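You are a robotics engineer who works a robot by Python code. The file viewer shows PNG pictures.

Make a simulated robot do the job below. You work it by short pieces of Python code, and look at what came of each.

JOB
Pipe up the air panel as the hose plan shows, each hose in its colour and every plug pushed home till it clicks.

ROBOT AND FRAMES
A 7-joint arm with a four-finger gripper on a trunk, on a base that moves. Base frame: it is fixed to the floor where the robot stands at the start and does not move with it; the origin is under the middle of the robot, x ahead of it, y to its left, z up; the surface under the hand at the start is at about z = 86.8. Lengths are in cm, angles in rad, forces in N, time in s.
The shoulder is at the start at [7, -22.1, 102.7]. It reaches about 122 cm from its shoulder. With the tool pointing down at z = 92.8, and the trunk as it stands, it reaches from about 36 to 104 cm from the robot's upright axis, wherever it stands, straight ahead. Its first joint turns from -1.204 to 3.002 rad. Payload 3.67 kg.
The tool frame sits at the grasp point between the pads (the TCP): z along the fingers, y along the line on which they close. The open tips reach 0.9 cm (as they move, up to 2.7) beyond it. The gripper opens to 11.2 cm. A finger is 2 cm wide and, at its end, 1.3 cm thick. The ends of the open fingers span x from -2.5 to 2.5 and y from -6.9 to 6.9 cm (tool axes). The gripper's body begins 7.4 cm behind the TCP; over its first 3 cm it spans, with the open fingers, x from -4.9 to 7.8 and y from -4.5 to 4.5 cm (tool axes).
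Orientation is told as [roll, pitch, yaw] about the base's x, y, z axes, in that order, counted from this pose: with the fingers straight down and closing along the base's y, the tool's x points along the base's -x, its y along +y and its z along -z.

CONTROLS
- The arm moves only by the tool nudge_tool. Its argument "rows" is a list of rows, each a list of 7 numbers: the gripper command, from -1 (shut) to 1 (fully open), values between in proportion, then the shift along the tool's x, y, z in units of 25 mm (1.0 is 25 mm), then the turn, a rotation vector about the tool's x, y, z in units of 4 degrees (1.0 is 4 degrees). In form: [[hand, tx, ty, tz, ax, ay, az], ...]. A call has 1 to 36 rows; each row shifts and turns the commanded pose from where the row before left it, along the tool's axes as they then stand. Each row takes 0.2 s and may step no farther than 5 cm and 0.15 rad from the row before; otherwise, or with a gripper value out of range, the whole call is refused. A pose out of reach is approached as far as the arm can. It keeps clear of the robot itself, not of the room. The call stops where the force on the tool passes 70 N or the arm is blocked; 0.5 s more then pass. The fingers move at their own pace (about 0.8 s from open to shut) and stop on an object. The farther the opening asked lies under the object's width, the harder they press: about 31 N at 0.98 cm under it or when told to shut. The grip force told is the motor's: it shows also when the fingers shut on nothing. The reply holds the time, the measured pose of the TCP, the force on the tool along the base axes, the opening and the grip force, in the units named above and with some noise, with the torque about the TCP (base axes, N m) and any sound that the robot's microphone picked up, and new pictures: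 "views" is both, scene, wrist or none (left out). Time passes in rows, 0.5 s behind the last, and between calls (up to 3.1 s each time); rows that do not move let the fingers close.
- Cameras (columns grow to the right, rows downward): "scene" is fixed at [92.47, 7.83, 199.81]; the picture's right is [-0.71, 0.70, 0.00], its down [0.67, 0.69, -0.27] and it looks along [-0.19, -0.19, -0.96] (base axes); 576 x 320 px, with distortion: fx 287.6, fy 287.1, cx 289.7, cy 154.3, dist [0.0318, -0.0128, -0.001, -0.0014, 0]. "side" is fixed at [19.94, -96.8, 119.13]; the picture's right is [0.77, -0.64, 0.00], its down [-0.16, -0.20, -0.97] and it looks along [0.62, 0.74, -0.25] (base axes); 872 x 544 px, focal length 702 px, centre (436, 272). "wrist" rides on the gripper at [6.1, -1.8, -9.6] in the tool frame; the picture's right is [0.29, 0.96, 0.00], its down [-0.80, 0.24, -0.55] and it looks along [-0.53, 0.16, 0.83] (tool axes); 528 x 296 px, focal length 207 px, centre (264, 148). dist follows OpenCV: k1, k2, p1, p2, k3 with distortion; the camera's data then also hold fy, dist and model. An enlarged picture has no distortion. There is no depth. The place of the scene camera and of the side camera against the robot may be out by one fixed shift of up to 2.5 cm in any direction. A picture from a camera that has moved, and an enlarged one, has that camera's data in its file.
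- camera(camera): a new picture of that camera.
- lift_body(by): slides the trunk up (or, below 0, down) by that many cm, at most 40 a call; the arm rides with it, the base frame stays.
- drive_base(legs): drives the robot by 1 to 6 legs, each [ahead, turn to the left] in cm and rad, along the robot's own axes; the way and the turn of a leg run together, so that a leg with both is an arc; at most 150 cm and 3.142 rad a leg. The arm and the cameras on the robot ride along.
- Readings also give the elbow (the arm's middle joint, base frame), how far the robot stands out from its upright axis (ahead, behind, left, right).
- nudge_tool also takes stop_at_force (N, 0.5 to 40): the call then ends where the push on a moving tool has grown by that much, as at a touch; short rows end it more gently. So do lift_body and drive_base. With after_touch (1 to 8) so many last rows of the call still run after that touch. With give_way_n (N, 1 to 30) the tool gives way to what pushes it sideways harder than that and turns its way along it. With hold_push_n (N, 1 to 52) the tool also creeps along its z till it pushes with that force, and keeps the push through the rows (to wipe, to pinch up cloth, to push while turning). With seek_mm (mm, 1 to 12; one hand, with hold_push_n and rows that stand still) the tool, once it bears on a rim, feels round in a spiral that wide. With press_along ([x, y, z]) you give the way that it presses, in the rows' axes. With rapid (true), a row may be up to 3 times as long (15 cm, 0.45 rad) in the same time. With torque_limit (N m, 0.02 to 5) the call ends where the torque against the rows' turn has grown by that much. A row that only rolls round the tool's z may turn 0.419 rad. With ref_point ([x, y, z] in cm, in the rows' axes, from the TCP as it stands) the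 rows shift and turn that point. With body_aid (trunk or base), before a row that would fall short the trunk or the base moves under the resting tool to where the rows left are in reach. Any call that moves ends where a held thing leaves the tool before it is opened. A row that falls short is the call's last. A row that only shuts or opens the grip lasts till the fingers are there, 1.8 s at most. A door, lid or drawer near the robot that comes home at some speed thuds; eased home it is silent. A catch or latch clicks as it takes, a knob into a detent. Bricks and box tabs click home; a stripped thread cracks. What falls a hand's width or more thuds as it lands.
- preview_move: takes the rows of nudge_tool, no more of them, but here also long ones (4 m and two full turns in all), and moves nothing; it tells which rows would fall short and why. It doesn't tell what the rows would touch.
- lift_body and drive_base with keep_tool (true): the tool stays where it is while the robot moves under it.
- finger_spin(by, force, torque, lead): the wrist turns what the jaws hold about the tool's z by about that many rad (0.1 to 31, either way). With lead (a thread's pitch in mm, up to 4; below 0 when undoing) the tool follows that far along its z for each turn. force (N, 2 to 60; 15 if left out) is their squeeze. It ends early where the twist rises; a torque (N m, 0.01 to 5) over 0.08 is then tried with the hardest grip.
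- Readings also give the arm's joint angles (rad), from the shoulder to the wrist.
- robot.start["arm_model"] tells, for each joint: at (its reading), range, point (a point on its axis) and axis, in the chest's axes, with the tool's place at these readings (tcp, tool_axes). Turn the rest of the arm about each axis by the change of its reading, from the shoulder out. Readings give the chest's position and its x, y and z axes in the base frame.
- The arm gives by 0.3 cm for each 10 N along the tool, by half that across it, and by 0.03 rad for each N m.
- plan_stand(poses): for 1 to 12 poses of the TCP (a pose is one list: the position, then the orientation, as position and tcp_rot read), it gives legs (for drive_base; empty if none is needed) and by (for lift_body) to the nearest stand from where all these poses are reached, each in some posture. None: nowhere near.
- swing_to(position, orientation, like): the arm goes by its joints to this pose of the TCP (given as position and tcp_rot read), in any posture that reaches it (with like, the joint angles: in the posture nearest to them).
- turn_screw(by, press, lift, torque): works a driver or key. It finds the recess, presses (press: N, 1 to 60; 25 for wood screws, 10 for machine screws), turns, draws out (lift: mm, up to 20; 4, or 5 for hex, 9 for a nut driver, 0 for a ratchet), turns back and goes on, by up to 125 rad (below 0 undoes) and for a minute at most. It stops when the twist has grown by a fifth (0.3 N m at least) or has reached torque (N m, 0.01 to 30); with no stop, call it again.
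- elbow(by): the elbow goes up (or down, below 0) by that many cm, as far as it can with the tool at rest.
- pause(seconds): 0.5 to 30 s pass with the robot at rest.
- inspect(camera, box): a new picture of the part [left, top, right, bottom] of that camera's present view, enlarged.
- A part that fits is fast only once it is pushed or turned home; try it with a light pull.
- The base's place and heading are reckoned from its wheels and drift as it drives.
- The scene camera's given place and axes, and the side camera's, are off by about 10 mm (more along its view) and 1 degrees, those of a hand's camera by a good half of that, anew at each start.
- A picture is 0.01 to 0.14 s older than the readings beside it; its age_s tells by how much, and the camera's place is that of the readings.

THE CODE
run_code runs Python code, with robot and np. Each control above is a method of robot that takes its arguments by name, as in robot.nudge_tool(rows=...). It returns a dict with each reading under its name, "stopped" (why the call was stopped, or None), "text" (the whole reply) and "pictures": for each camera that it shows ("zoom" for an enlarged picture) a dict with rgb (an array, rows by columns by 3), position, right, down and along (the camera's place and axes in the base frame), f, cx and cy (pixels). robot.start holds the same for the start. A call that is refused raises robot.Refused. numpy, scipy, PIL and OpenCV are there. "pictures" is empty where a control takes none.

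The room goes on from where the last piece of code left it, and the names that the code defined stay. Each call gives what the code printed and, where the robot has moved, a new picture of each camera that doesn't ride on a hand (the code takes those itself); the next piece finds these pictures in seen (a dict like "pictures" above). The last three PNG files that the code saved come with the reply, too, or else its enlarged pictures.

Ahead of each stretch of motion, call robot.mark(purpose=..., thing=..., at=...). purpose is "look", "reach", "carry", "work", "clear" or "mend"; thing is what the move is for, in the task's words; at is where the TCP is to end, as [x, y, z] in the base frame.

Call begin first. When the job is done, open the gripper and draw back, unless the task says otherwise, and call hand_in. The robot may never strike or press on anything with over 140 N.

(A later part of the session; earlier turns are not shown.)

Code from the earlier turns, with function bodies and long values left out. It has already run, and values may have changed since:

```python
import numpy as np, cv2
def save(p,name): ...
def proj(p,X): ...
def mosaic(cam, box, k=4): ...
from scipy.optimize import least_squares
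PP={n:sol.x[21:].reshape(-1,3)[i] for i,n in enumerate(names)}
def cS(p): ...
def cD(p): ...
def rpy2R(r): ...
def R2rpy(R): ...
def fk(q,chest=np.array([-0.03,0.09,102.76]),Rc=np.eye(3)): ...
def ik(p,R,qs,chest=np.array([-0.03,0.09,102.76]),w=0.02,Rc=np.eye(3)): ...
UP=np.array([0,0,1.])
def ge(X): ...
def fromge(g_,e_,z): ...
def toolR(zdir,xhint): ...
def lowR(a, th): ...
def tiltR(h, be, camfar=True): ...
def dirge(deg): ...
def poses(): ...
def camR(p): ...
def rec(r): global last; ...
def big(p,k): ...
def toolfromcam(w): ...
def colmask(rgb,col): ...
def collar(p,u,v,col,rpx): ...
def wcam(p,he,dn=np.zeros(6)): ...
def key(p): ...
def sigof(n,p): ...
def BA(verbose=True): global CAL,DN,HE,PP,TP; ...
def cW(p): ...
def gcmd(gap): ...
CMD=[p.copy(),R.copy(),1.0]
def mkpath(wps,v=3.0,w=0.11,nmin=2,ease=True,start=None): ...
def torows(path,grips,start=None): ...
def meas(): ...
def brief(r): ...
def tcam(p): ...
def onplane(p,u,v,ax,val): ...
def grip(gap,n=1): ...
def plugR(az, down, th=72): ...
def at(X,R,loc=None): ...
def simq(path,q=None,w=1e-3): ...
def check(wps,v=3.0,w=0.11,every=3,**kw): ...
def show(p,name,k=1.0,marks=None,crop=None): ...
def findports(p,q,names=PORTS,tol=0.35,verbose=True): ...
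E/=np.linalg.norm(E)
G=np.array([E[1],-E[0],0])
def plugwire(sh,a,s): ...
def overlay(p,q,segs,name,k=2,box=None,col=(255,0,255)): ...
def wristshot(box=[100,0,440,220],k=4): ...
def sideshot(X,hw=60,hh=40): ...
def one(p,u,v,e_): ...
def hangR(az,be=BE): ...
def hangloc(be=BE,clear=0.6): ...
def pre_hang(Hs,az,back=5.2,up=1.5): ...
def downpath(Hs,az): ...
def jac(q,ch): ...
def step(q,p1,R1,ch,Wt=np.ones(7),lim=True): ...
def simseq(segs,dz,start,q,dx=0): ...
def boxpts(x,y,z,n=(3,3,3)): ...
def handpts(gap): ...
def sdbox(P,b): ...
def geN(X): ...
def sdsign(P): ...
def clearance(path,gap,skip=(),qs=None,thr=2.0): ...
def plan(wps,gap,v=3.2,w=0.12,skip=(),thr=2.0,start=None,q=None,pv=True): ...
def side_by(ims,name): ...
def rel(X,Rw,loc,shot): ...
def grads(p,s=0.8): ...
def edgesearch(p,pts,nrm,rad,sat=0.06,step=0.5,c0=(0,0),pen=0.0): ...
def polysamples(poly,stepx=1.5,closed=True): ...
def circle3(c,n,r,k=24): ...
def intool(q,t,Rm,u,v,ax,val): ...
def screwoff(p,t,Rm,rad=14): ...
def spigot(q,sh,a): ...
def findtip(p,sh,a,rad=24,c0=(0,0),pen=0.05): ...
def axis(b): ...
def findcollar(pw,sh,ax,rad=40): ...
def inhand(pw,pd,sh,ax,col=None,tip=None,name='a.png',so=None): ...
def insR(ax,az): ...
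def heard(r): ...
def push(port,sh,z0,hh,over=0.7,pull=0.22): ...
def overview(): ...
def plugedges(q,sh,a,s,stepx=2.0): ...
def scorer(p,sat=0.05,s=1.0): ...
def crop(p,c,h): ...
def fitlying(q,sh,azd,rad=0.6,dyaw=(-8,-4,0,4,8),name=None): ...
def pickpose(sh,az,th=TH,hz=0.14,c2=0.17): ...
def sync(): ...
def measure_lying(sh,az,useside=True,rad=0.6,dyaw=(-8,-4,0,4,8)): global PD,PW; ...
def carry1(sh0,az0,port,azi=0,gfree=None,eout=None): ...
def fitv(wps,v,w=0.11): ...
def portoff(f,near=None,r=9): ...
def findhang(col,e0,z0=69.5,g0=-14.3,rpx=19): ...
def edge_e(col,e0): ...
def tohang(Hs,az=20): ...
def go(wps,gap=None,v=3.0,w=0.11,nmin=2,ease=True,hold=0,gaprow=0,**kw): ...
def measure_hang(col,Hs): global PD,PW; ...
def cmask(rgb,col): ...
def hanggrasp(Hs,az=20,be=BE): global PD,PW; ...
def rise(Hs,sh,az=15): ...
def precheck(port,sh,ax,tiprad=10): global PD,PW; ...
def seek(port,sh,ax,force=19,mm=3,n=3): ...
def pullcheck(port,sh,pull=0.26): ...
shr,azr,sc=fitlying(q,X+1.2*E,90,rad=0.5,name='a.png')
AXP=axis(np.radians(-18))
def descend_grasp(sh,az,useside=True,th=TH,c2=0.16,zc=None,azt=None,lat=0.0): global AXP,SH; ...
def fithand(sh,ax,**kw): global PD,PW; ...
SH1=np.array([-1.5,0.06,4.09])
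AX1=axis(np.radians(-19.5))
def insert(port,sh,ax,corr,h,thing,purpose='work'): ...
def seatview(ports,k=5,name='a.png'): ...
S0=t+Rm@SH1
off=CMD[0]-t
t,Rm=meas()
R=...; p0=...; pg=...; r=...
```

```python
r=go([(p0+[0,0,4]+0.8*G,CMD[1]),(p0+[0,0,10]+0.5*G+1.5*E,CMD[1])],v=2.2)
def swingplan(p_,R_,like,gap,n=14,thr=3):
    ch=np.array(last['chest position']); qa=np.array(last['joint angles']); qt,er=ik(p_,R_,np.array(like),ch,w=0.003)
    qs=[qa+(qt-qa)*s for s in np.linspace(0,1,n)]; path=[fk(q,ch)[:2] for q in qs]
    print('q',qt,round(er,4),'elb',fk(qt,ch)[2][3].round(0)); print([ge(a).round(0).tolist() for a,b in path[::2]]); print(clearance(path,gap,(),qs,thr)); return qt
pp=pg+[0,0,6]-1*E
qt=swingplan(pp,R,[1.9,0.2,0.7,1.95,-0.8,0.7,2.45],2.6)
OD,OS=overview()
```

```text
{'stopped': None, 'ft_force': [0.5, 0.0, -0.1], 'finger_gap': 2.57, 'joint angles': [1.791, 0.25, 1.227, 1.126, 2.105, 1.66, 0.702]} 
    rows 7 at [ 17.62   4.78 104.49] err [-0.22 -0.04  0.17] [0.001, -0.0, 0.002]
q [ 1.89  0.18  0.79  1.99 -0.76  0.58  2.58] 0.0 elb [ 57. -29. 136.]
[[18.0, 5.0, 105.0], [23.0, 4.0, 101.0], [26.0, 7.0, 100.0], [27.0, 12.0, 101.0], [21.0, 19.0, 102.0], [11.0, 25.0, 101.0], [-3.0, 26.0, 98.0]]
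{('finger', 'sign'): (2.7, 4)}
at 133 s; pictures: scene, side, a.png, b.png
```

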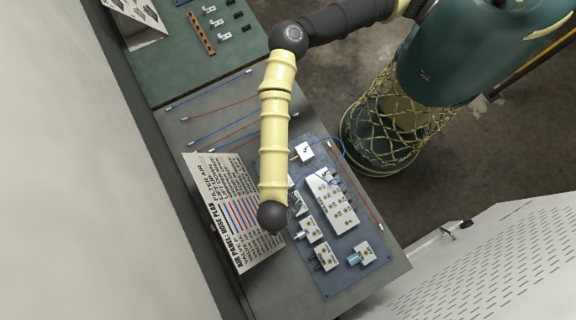

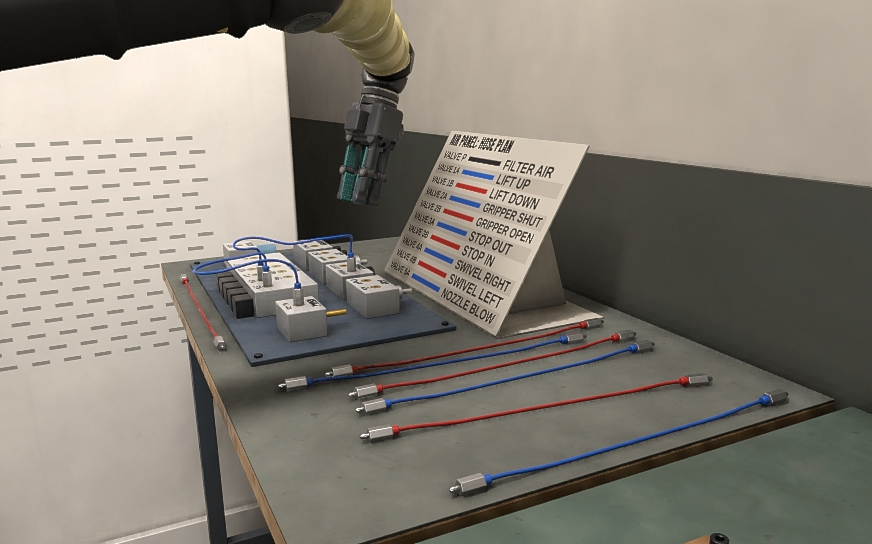

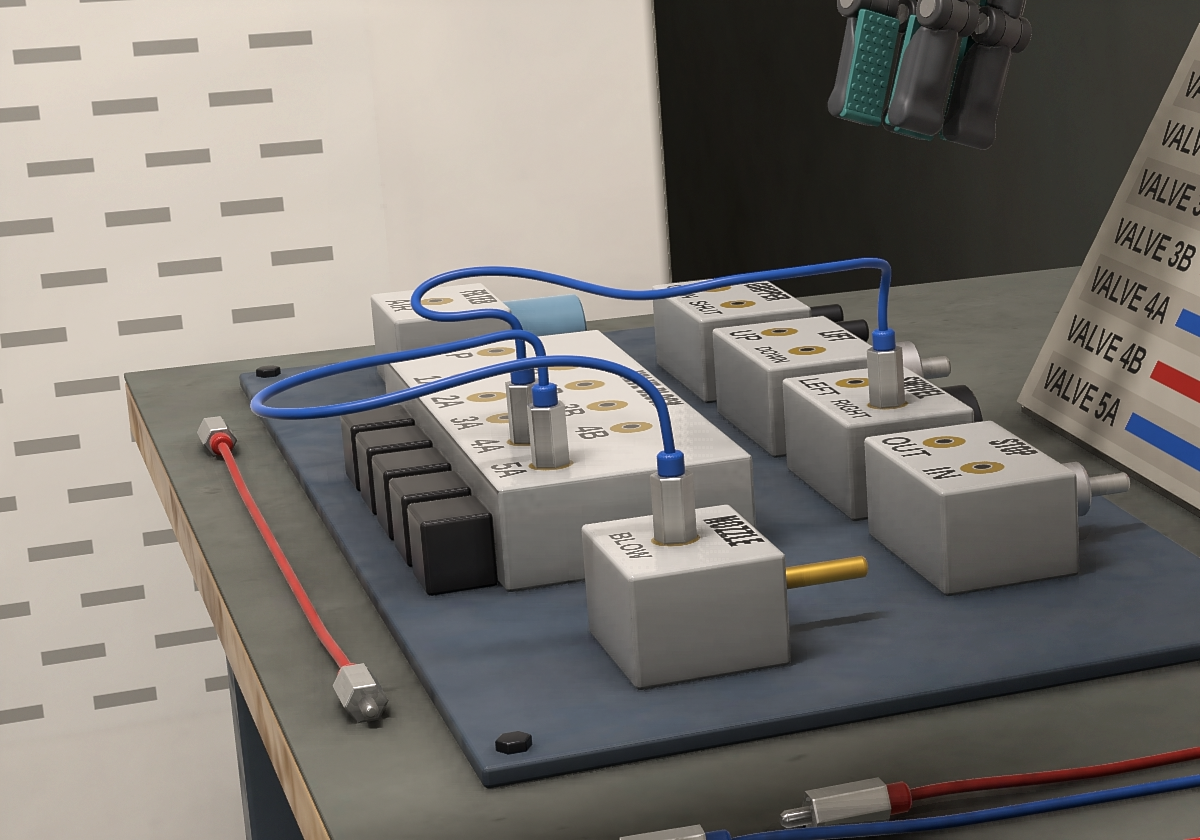

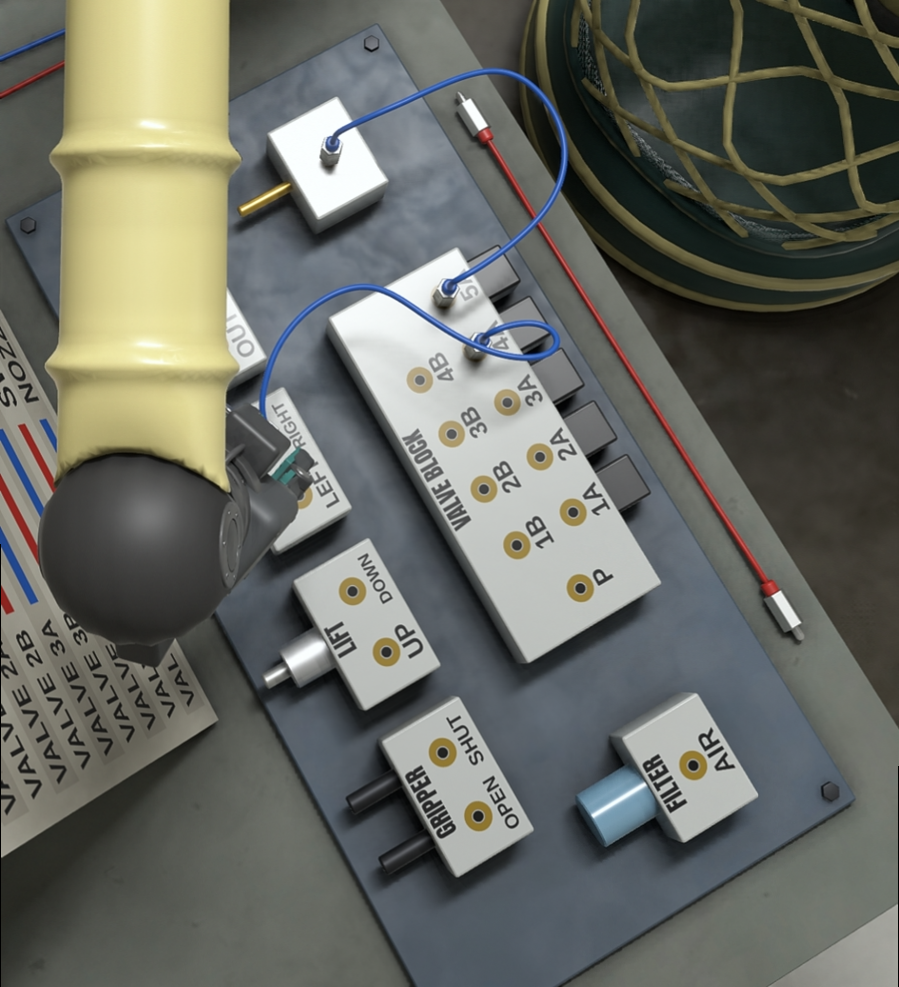

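```python
sync()
for nm,w_ in dict(A=[(fromge(6,13,107),hangR(0,25)),(fromge(-6,21,104),hangR(20,55)),(fromge(-9.5,25,98),hangR(65,66))],
 B=[(fromge(8,14,107),hangR(45,5)),(fromge(-4,22,103),hangR(80,35)),(fromge(-9.5,25,97),hangR(86,62))],
 C=[(fromge(6,14,107),hangR(30,25)),(fromge(-6,22,102),hangR(60,52))]).items():
    print(nm); plan(w_+[(pg+[0,0,4.5]-1*E,R),(pg+[0,0,1.8],R)],2.6,pv=False)
```

```text
A
26 rows; end q [ 1.67  0.27  0.95  1.94 -0.66  0.46  2.28] margin 0.36 j 2 err 0.0 step 0.19 min|q6| 0.46 elb [ 58. -33. 125.]
   near: {('body', 'sol'): (1.07, 25), ('finger', 'table'): (1.94, 25), ('finger', 'plate'): (1.19, 25)}
B
21 rows; end q [1.14 0.44 1.55 1.94 0.39 0.37 0.79] margin 0.37 j 6 err 0.0 step 0.19 min|q6| 0.37 elb [ 51. -41. 102.]
   near: {('body', 'sol'): (1.07, 20), ('finger', 'table'): (1.94, 20), ('finger', 'plate'): (1.19, 20)}
C
21 rows; end q [ 1.36  0.41  1.3   1.94 -0.08  0.33  1.43] margin 0.38 j 6 err 0.0 step 0.16 min|q6| 0.33 elb [ 55. -40. 111.]
   near: {('body', 'sol'): (1.07, 20), ('finger', 'table'): (1.94, 20), ('finger', 'plate'): (1.19, 20)}
at 133 s; pictures: none, as the robot has not moved
```

```python
robot.mark(purpose='reach',thing='red hose for VALVE 4B to SWIVEL LEFT, first plug',at=pg.tolist())
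wps=[(fromge(6,13,107),hangR(0,25)),(fromge(-6,21,104),hangR(20,55)),(fromge(-9.5,25,98),hangR(65,66)),(pg+[0,0,4.5]-1*E,R),(pg+[0,0,1.8],R)]
r=go(wps,gap=2.2,v=3.2,w=0.12)
sh,az,sc=measure_lying(shr-[0,0,0.12],azr,useside=False,dyaw=(0,))
PWb=wristshot([0,0,528,296],2); save(PWb,'b.png'); OD=mosaic('side',[130,170,330,320],5); save(OD,'c.png')
q=cW(PWb); print(findports(PWb,q,['AIR','P']))
```

```text
{'stopped': None, 'ft_force': [0.2, -0.6, 0.3], 'finger_gap': 2.15, 'joint angles': [1.648, 0.281, 0.976, 1.936, -0.609, 0.45, 2.218]} 
    rows 26 at [-9.58 25.78 91.03] err [ 0.27 -0.07 -0.15] [-0.004, 0.004, -0.006]
plug [-9.47 29.04 86.62] 90.5 score 0.79
AIR 0.83 [783.74 234.74] [-0.24 -0.31]
{'AIR': array([783.74, 234.74])}
at 138 s; pictures: scene, side, a.png, b.png, c.png
```

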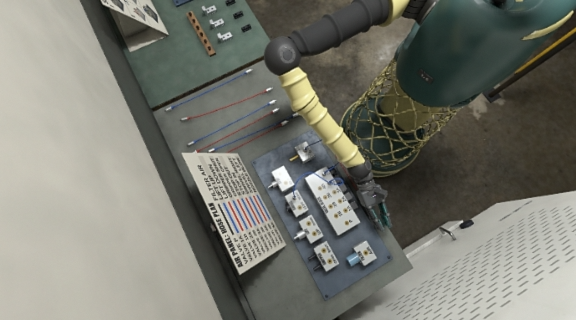

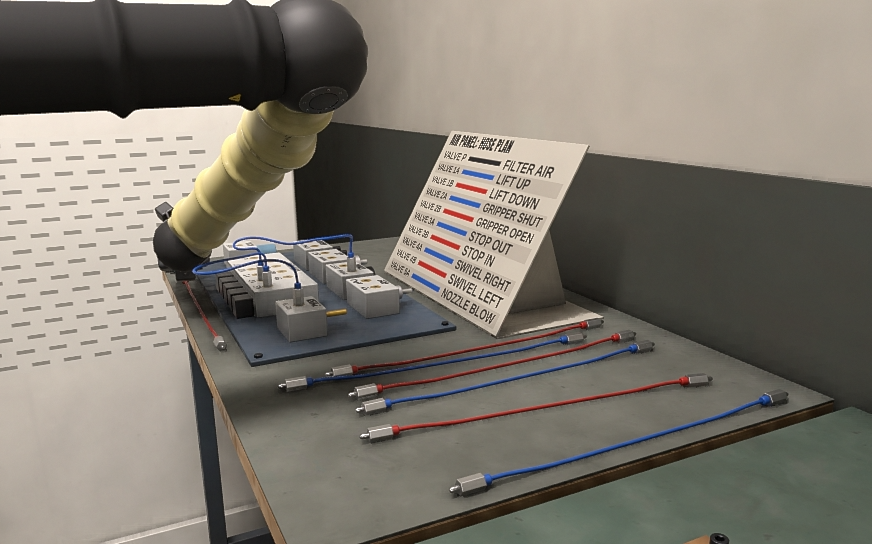

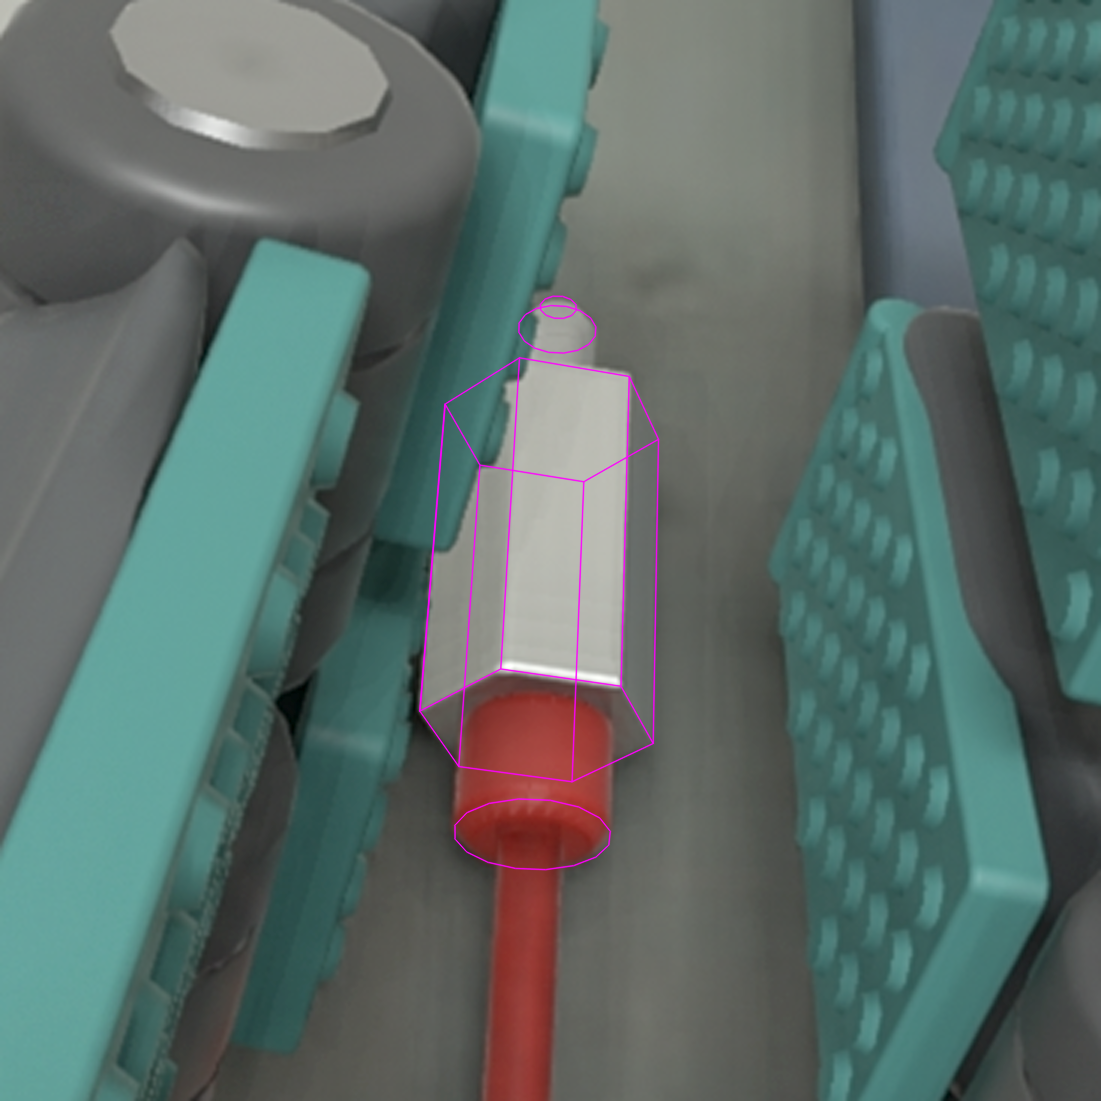

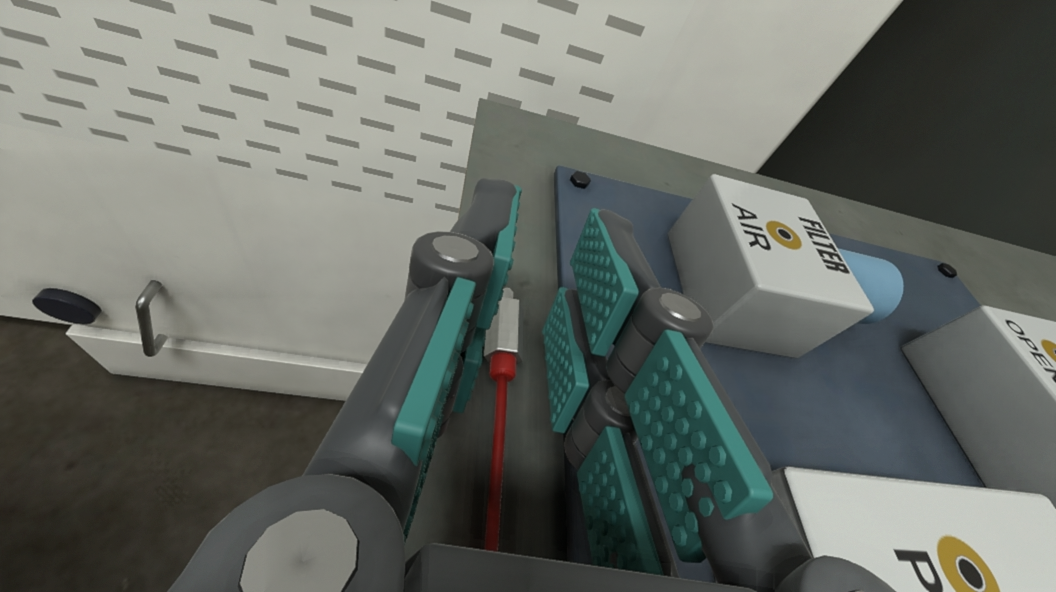

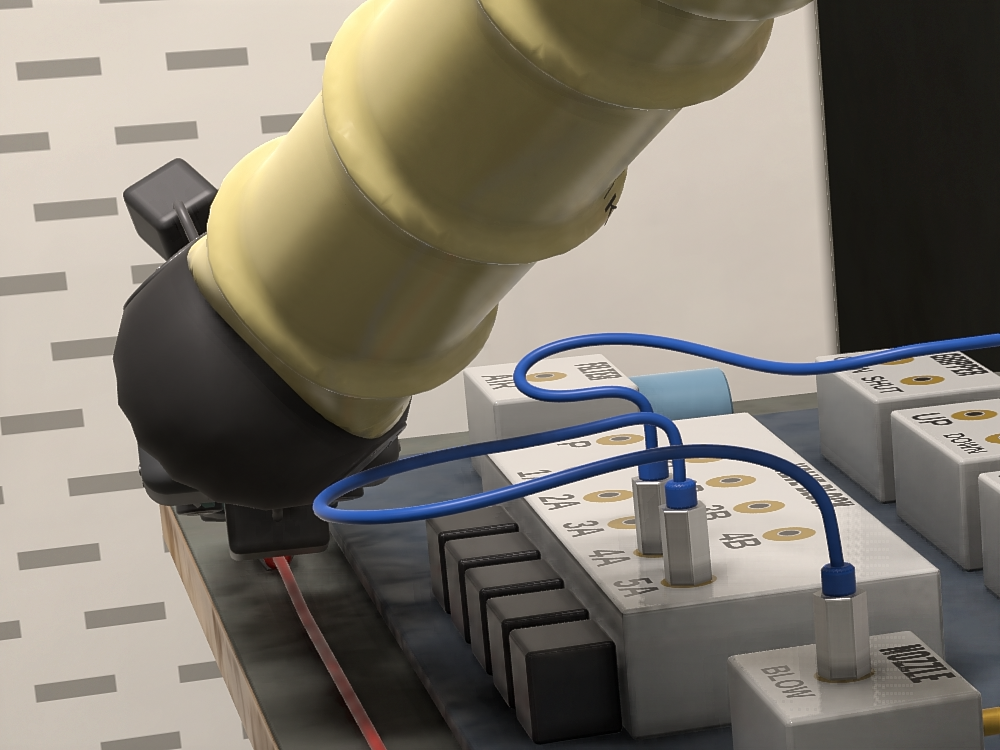

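```python
q=cW(PWb); pts={'AIR':(783.74,234.74),'P':(970.5,572.5),'boltFL':(580.5,177.5)}
def f(x):
    q2=dict(q); q2['position']=q['position']+x
    return np.concatenate([(proj(q2,PP[n])-c)/(0.7 if n[0]!='b' else 1.5) for n,c in pts.items()]+[x/0.2])
s=least_squares(f,np.zeros(3)); print(s.x,s.cost)
dz=float(np.clip(s.x[2],0.05,0.22))
sh,az,sc=measure_lying(shr-[0,0,dz],azr,useside=False,dyaw=(0,))
ok=descend_grasp(sh,az,useside=False,azt=87,lat=-0.1); print(ok)
```

```text
[-0.1   0.1   0.14] 3.304874963275769
plug [-9.47 29.05 86.6 ] 90.5 score 0.79
{'stopped': None, 'ft_force': [0.0, -0.8, 0.3], 'finger_gap': 2.15, 'joint angles': [1.606, 0.291, 0.988, 1.913, -0.674, 0.421, 2.232]} 
    rows 5 at [-9.85 25.72 89.45] err [-0.2   0.11  0.14] [-0.002, 0.001, -0.002]
plug [-9.68 29.22 86.6 ] 90.2 score 0.75
shoulder in tool [-1.61 -0.02  4.22] C2 clear 0.26 axis over C1 0.34
{'stopped': None, 'time_s': 140.4, 'ft_force': [-0.3, 0.3, -0.2], 'wrist_torque': [-0.01, 0.02, -0.02], 'finger_gap': 1.52, 'gripper_force': 30.6, 'joint angles': [1.606, 0.291, 0.988, 1.913, -0.672, 0.422, 2.231], 'elbow': [57.49, -34.15, 121.97]}
    mean force: [0.08, -0.08, -0.19] | joints allow a turn about the tool's z of: [3.491, -2.793]
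True
at 140 s; pictures: scene, side, a.png, c.png
```

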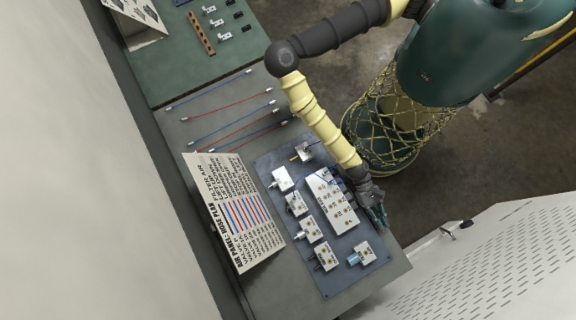

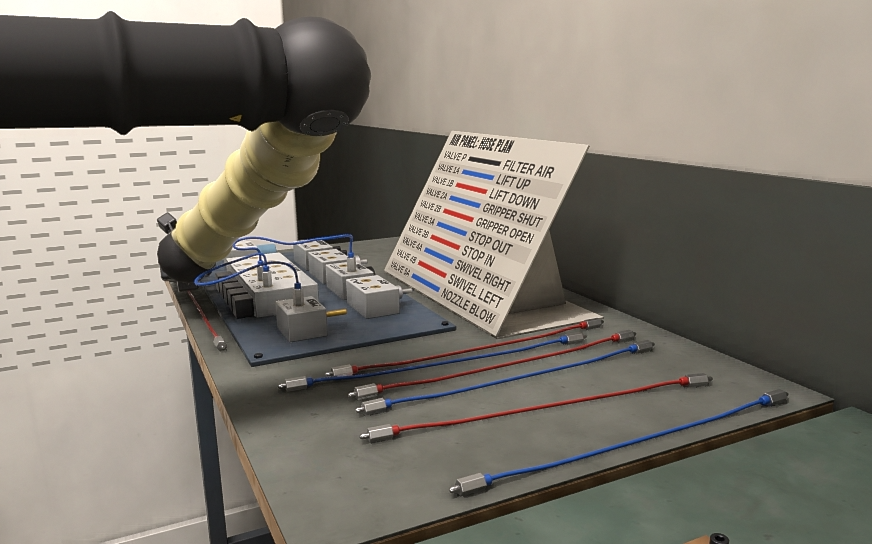

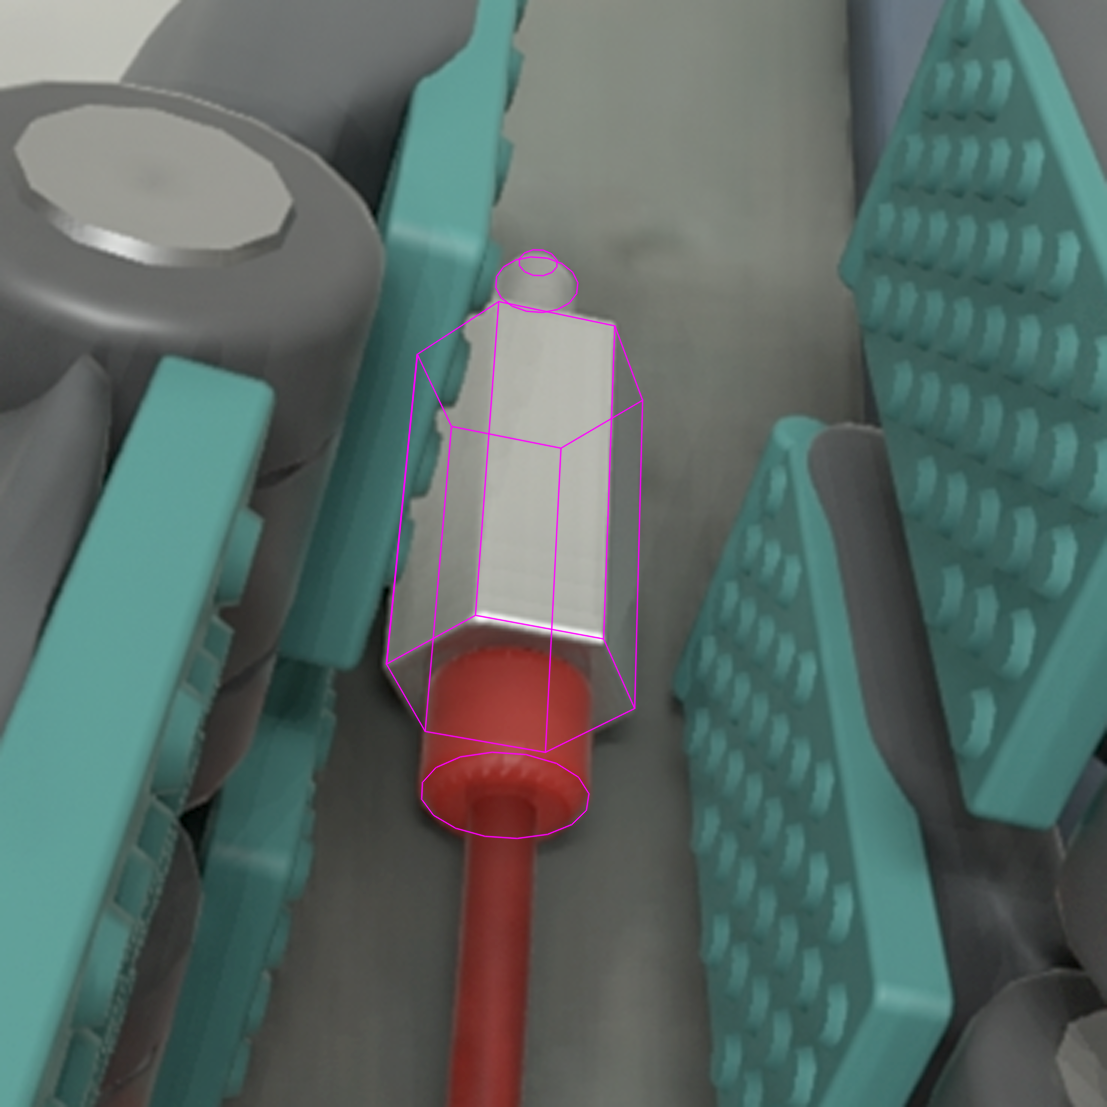

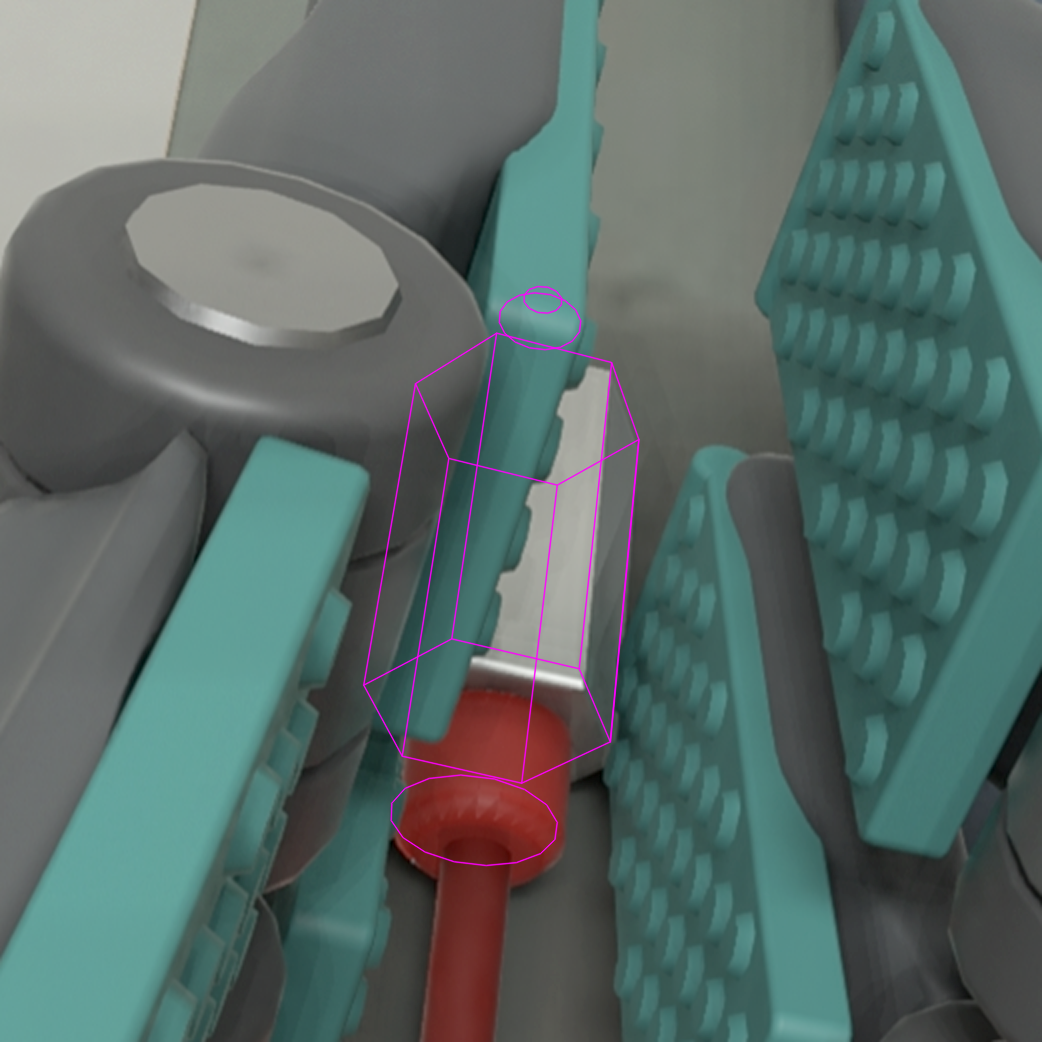

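```python
sync(); SH=np.array([-1.53,0.05,4.12])
wps=[at(fromge(-9.7,29.3,90),plugR(87,0)),at(fromge(-10,29,105),plugR(80,20)),at(fromge(-10,25,118),plugR(55,48)),at(fromge(-10,17,119),plugR(10,76)),at(fromge(-7,9,104),plugR(-22,90))]
robot.mark(purpose='carry',thing='red hose, first plug to VALVE 4B',at=at(PP['4B'],insR(AXP,-25))[0].tolist())
st,q=plan(wps,1.5,v=2.6); R=insR(AXP,-25)
plan([at(PP['4B']+[0,0,7]-2.5*dirge(-25),R),at(PP['4B']+[0,0,2],R),at(PP['4B'],R)],2.5,start=st,q=q)
r=go(wps,v=2.6)
OD,OS=overview(); SH1,AX1=fithand(SH,AXP)
```

```text
30 rows; end q [ 2.5  -0.35 -0.01  2.24  1.1  -0.67  2.89] margin 0.03 j 1 err 27.75 step 0.17 min|q6| 0.07 elb [ 39.  -4. 159.]
   near: {('finger', 'table'): (1.08, 0), ('finger', 'plate'): (0.84, 0), ('knuckle', 'plate'): (1.61, 0), ('body', 'sol'): (0.85, 0)}
    every row is in reach
8 rows; end q [ 2.24 -0.35 -0.2   2.    1.11 -0.76  2.89] margin 0.05 j 2 err 25.67 step 0.05 min|q6| 0.69 elb [ 48.  -5. 150.]
   near: {('finger', 'vb'): (0.14, 7)}
{'stopped': None, 'ft_force': [0.2, -0.4, -0.7], 'finger_gap': 1.52, 'joint angles': [1.984, 0.396, 1.178, 1.778, 2.227, 1.201, 1.78]} 
    rows 31 at [ -4.28   7.91 107.35] err [ 0.14 -0.16 -0.1 ] [0.005, -0.005, 0.004]
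in hand [-1.56  0.04  4.07] angle -19.0 screw [ 2.5 -2.5] [0.83 0.99 0.72] cost 1.97
at 149 s; pictures: scene, side, a.png, b.png, c.png
```

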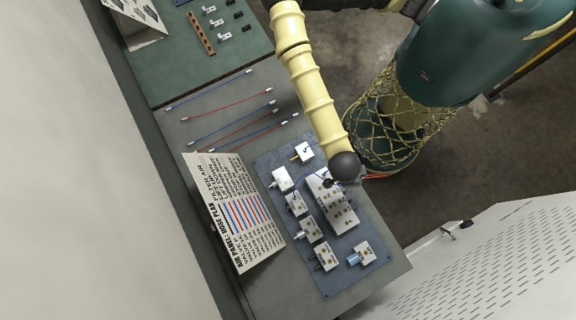

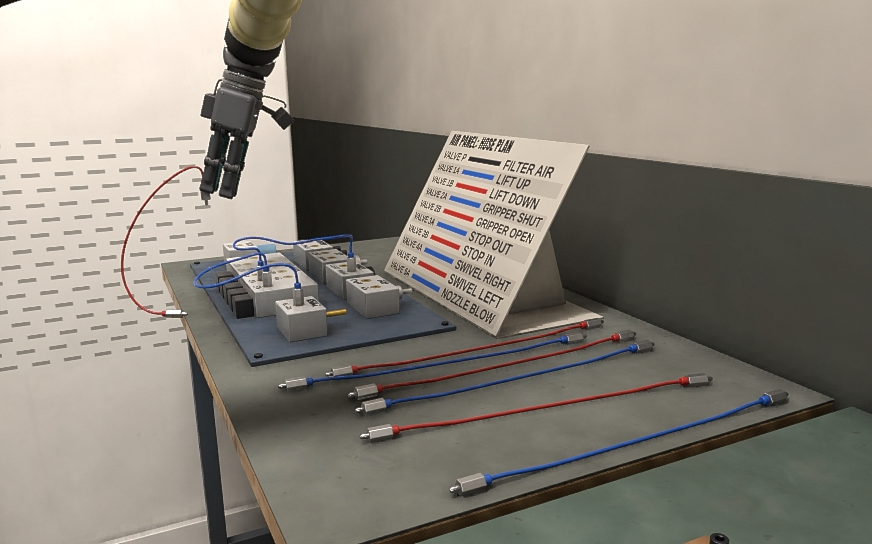

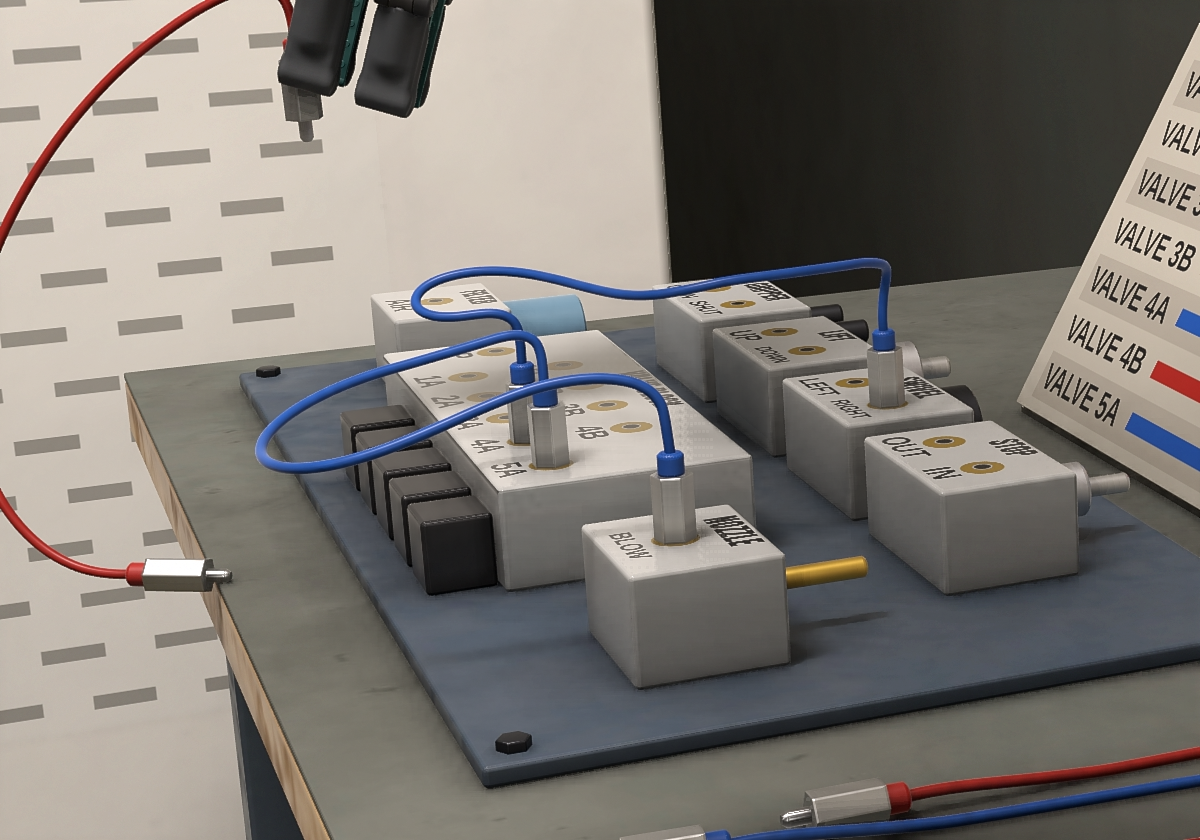

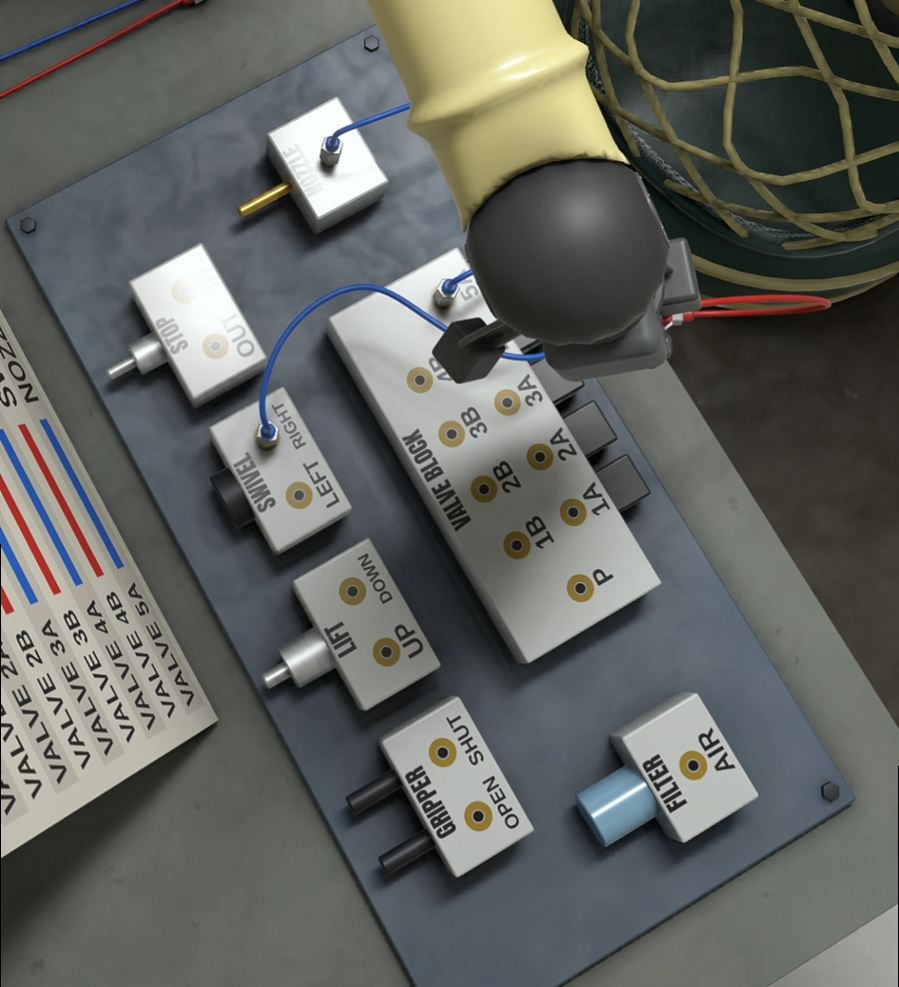

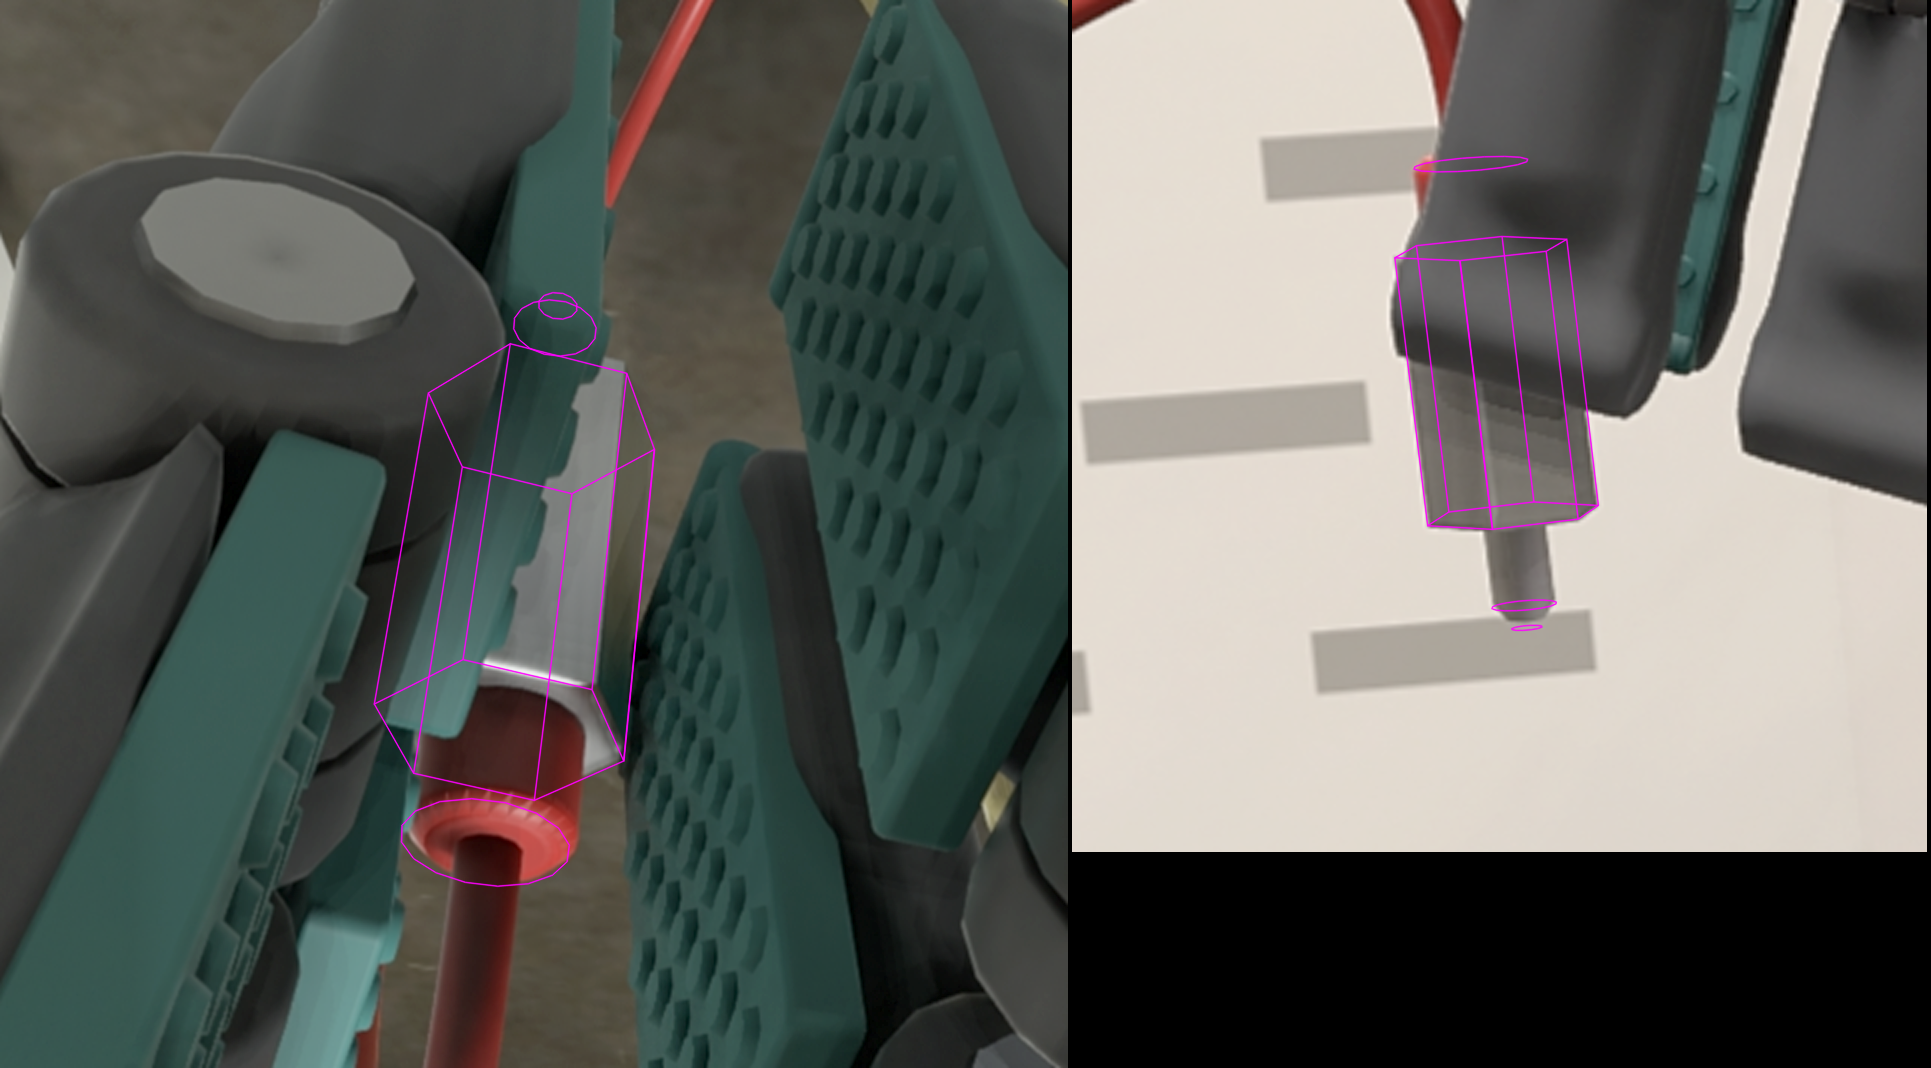

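```python
import inspect as _i
overview()
print(meas())
```

```text
(array([ 64.83,   7.99, 107.35]), array([[ 0.77, -0.58, -0.25],
       [-0.55, -0.81,  0.18],
       [-0.31, -0.01, -0.95]]))
at 149 s; pictures: a.png, b.png
```

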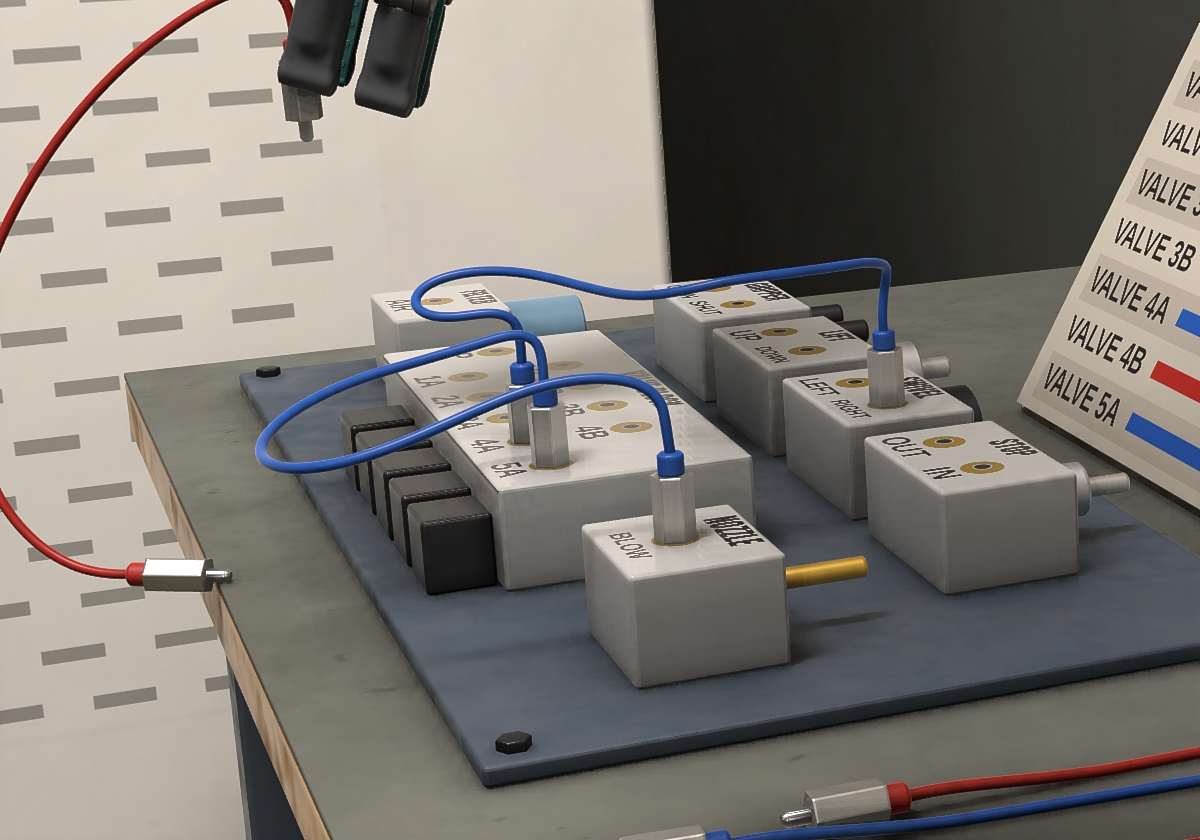

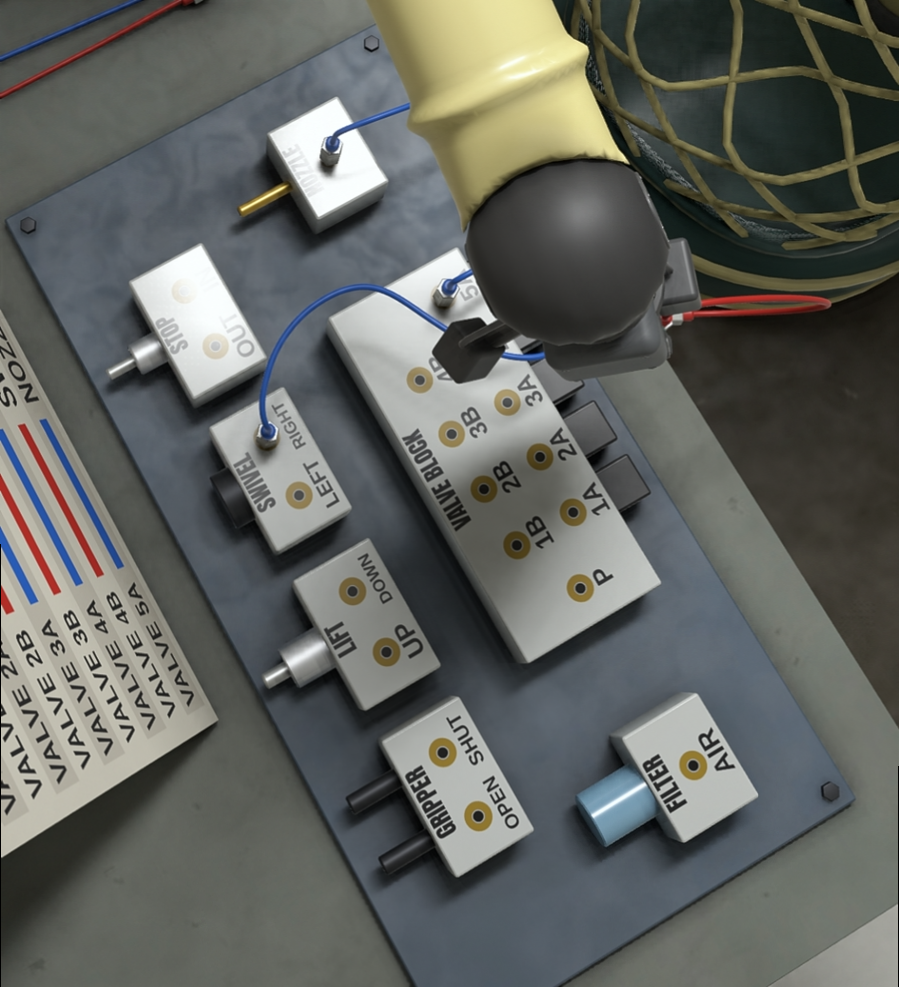

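```python
pd=sideshot(fromge(-13,0,87),60,40); save(pd['rgb'],'a.png') if False else None
pd2=sideshot(fromge(-13,4,97),190,130)
pw=rec(robot.camera(camera='wrist'))['pictures']['wrist'] if False else None
show(pd,'a.png',1); show(pd2,'b.png',1)
pw=wristshot([0,0,528,296],3); show(pw,'c.png',1)
```

```text
at 149 s; pictures: a.png, c.png
```

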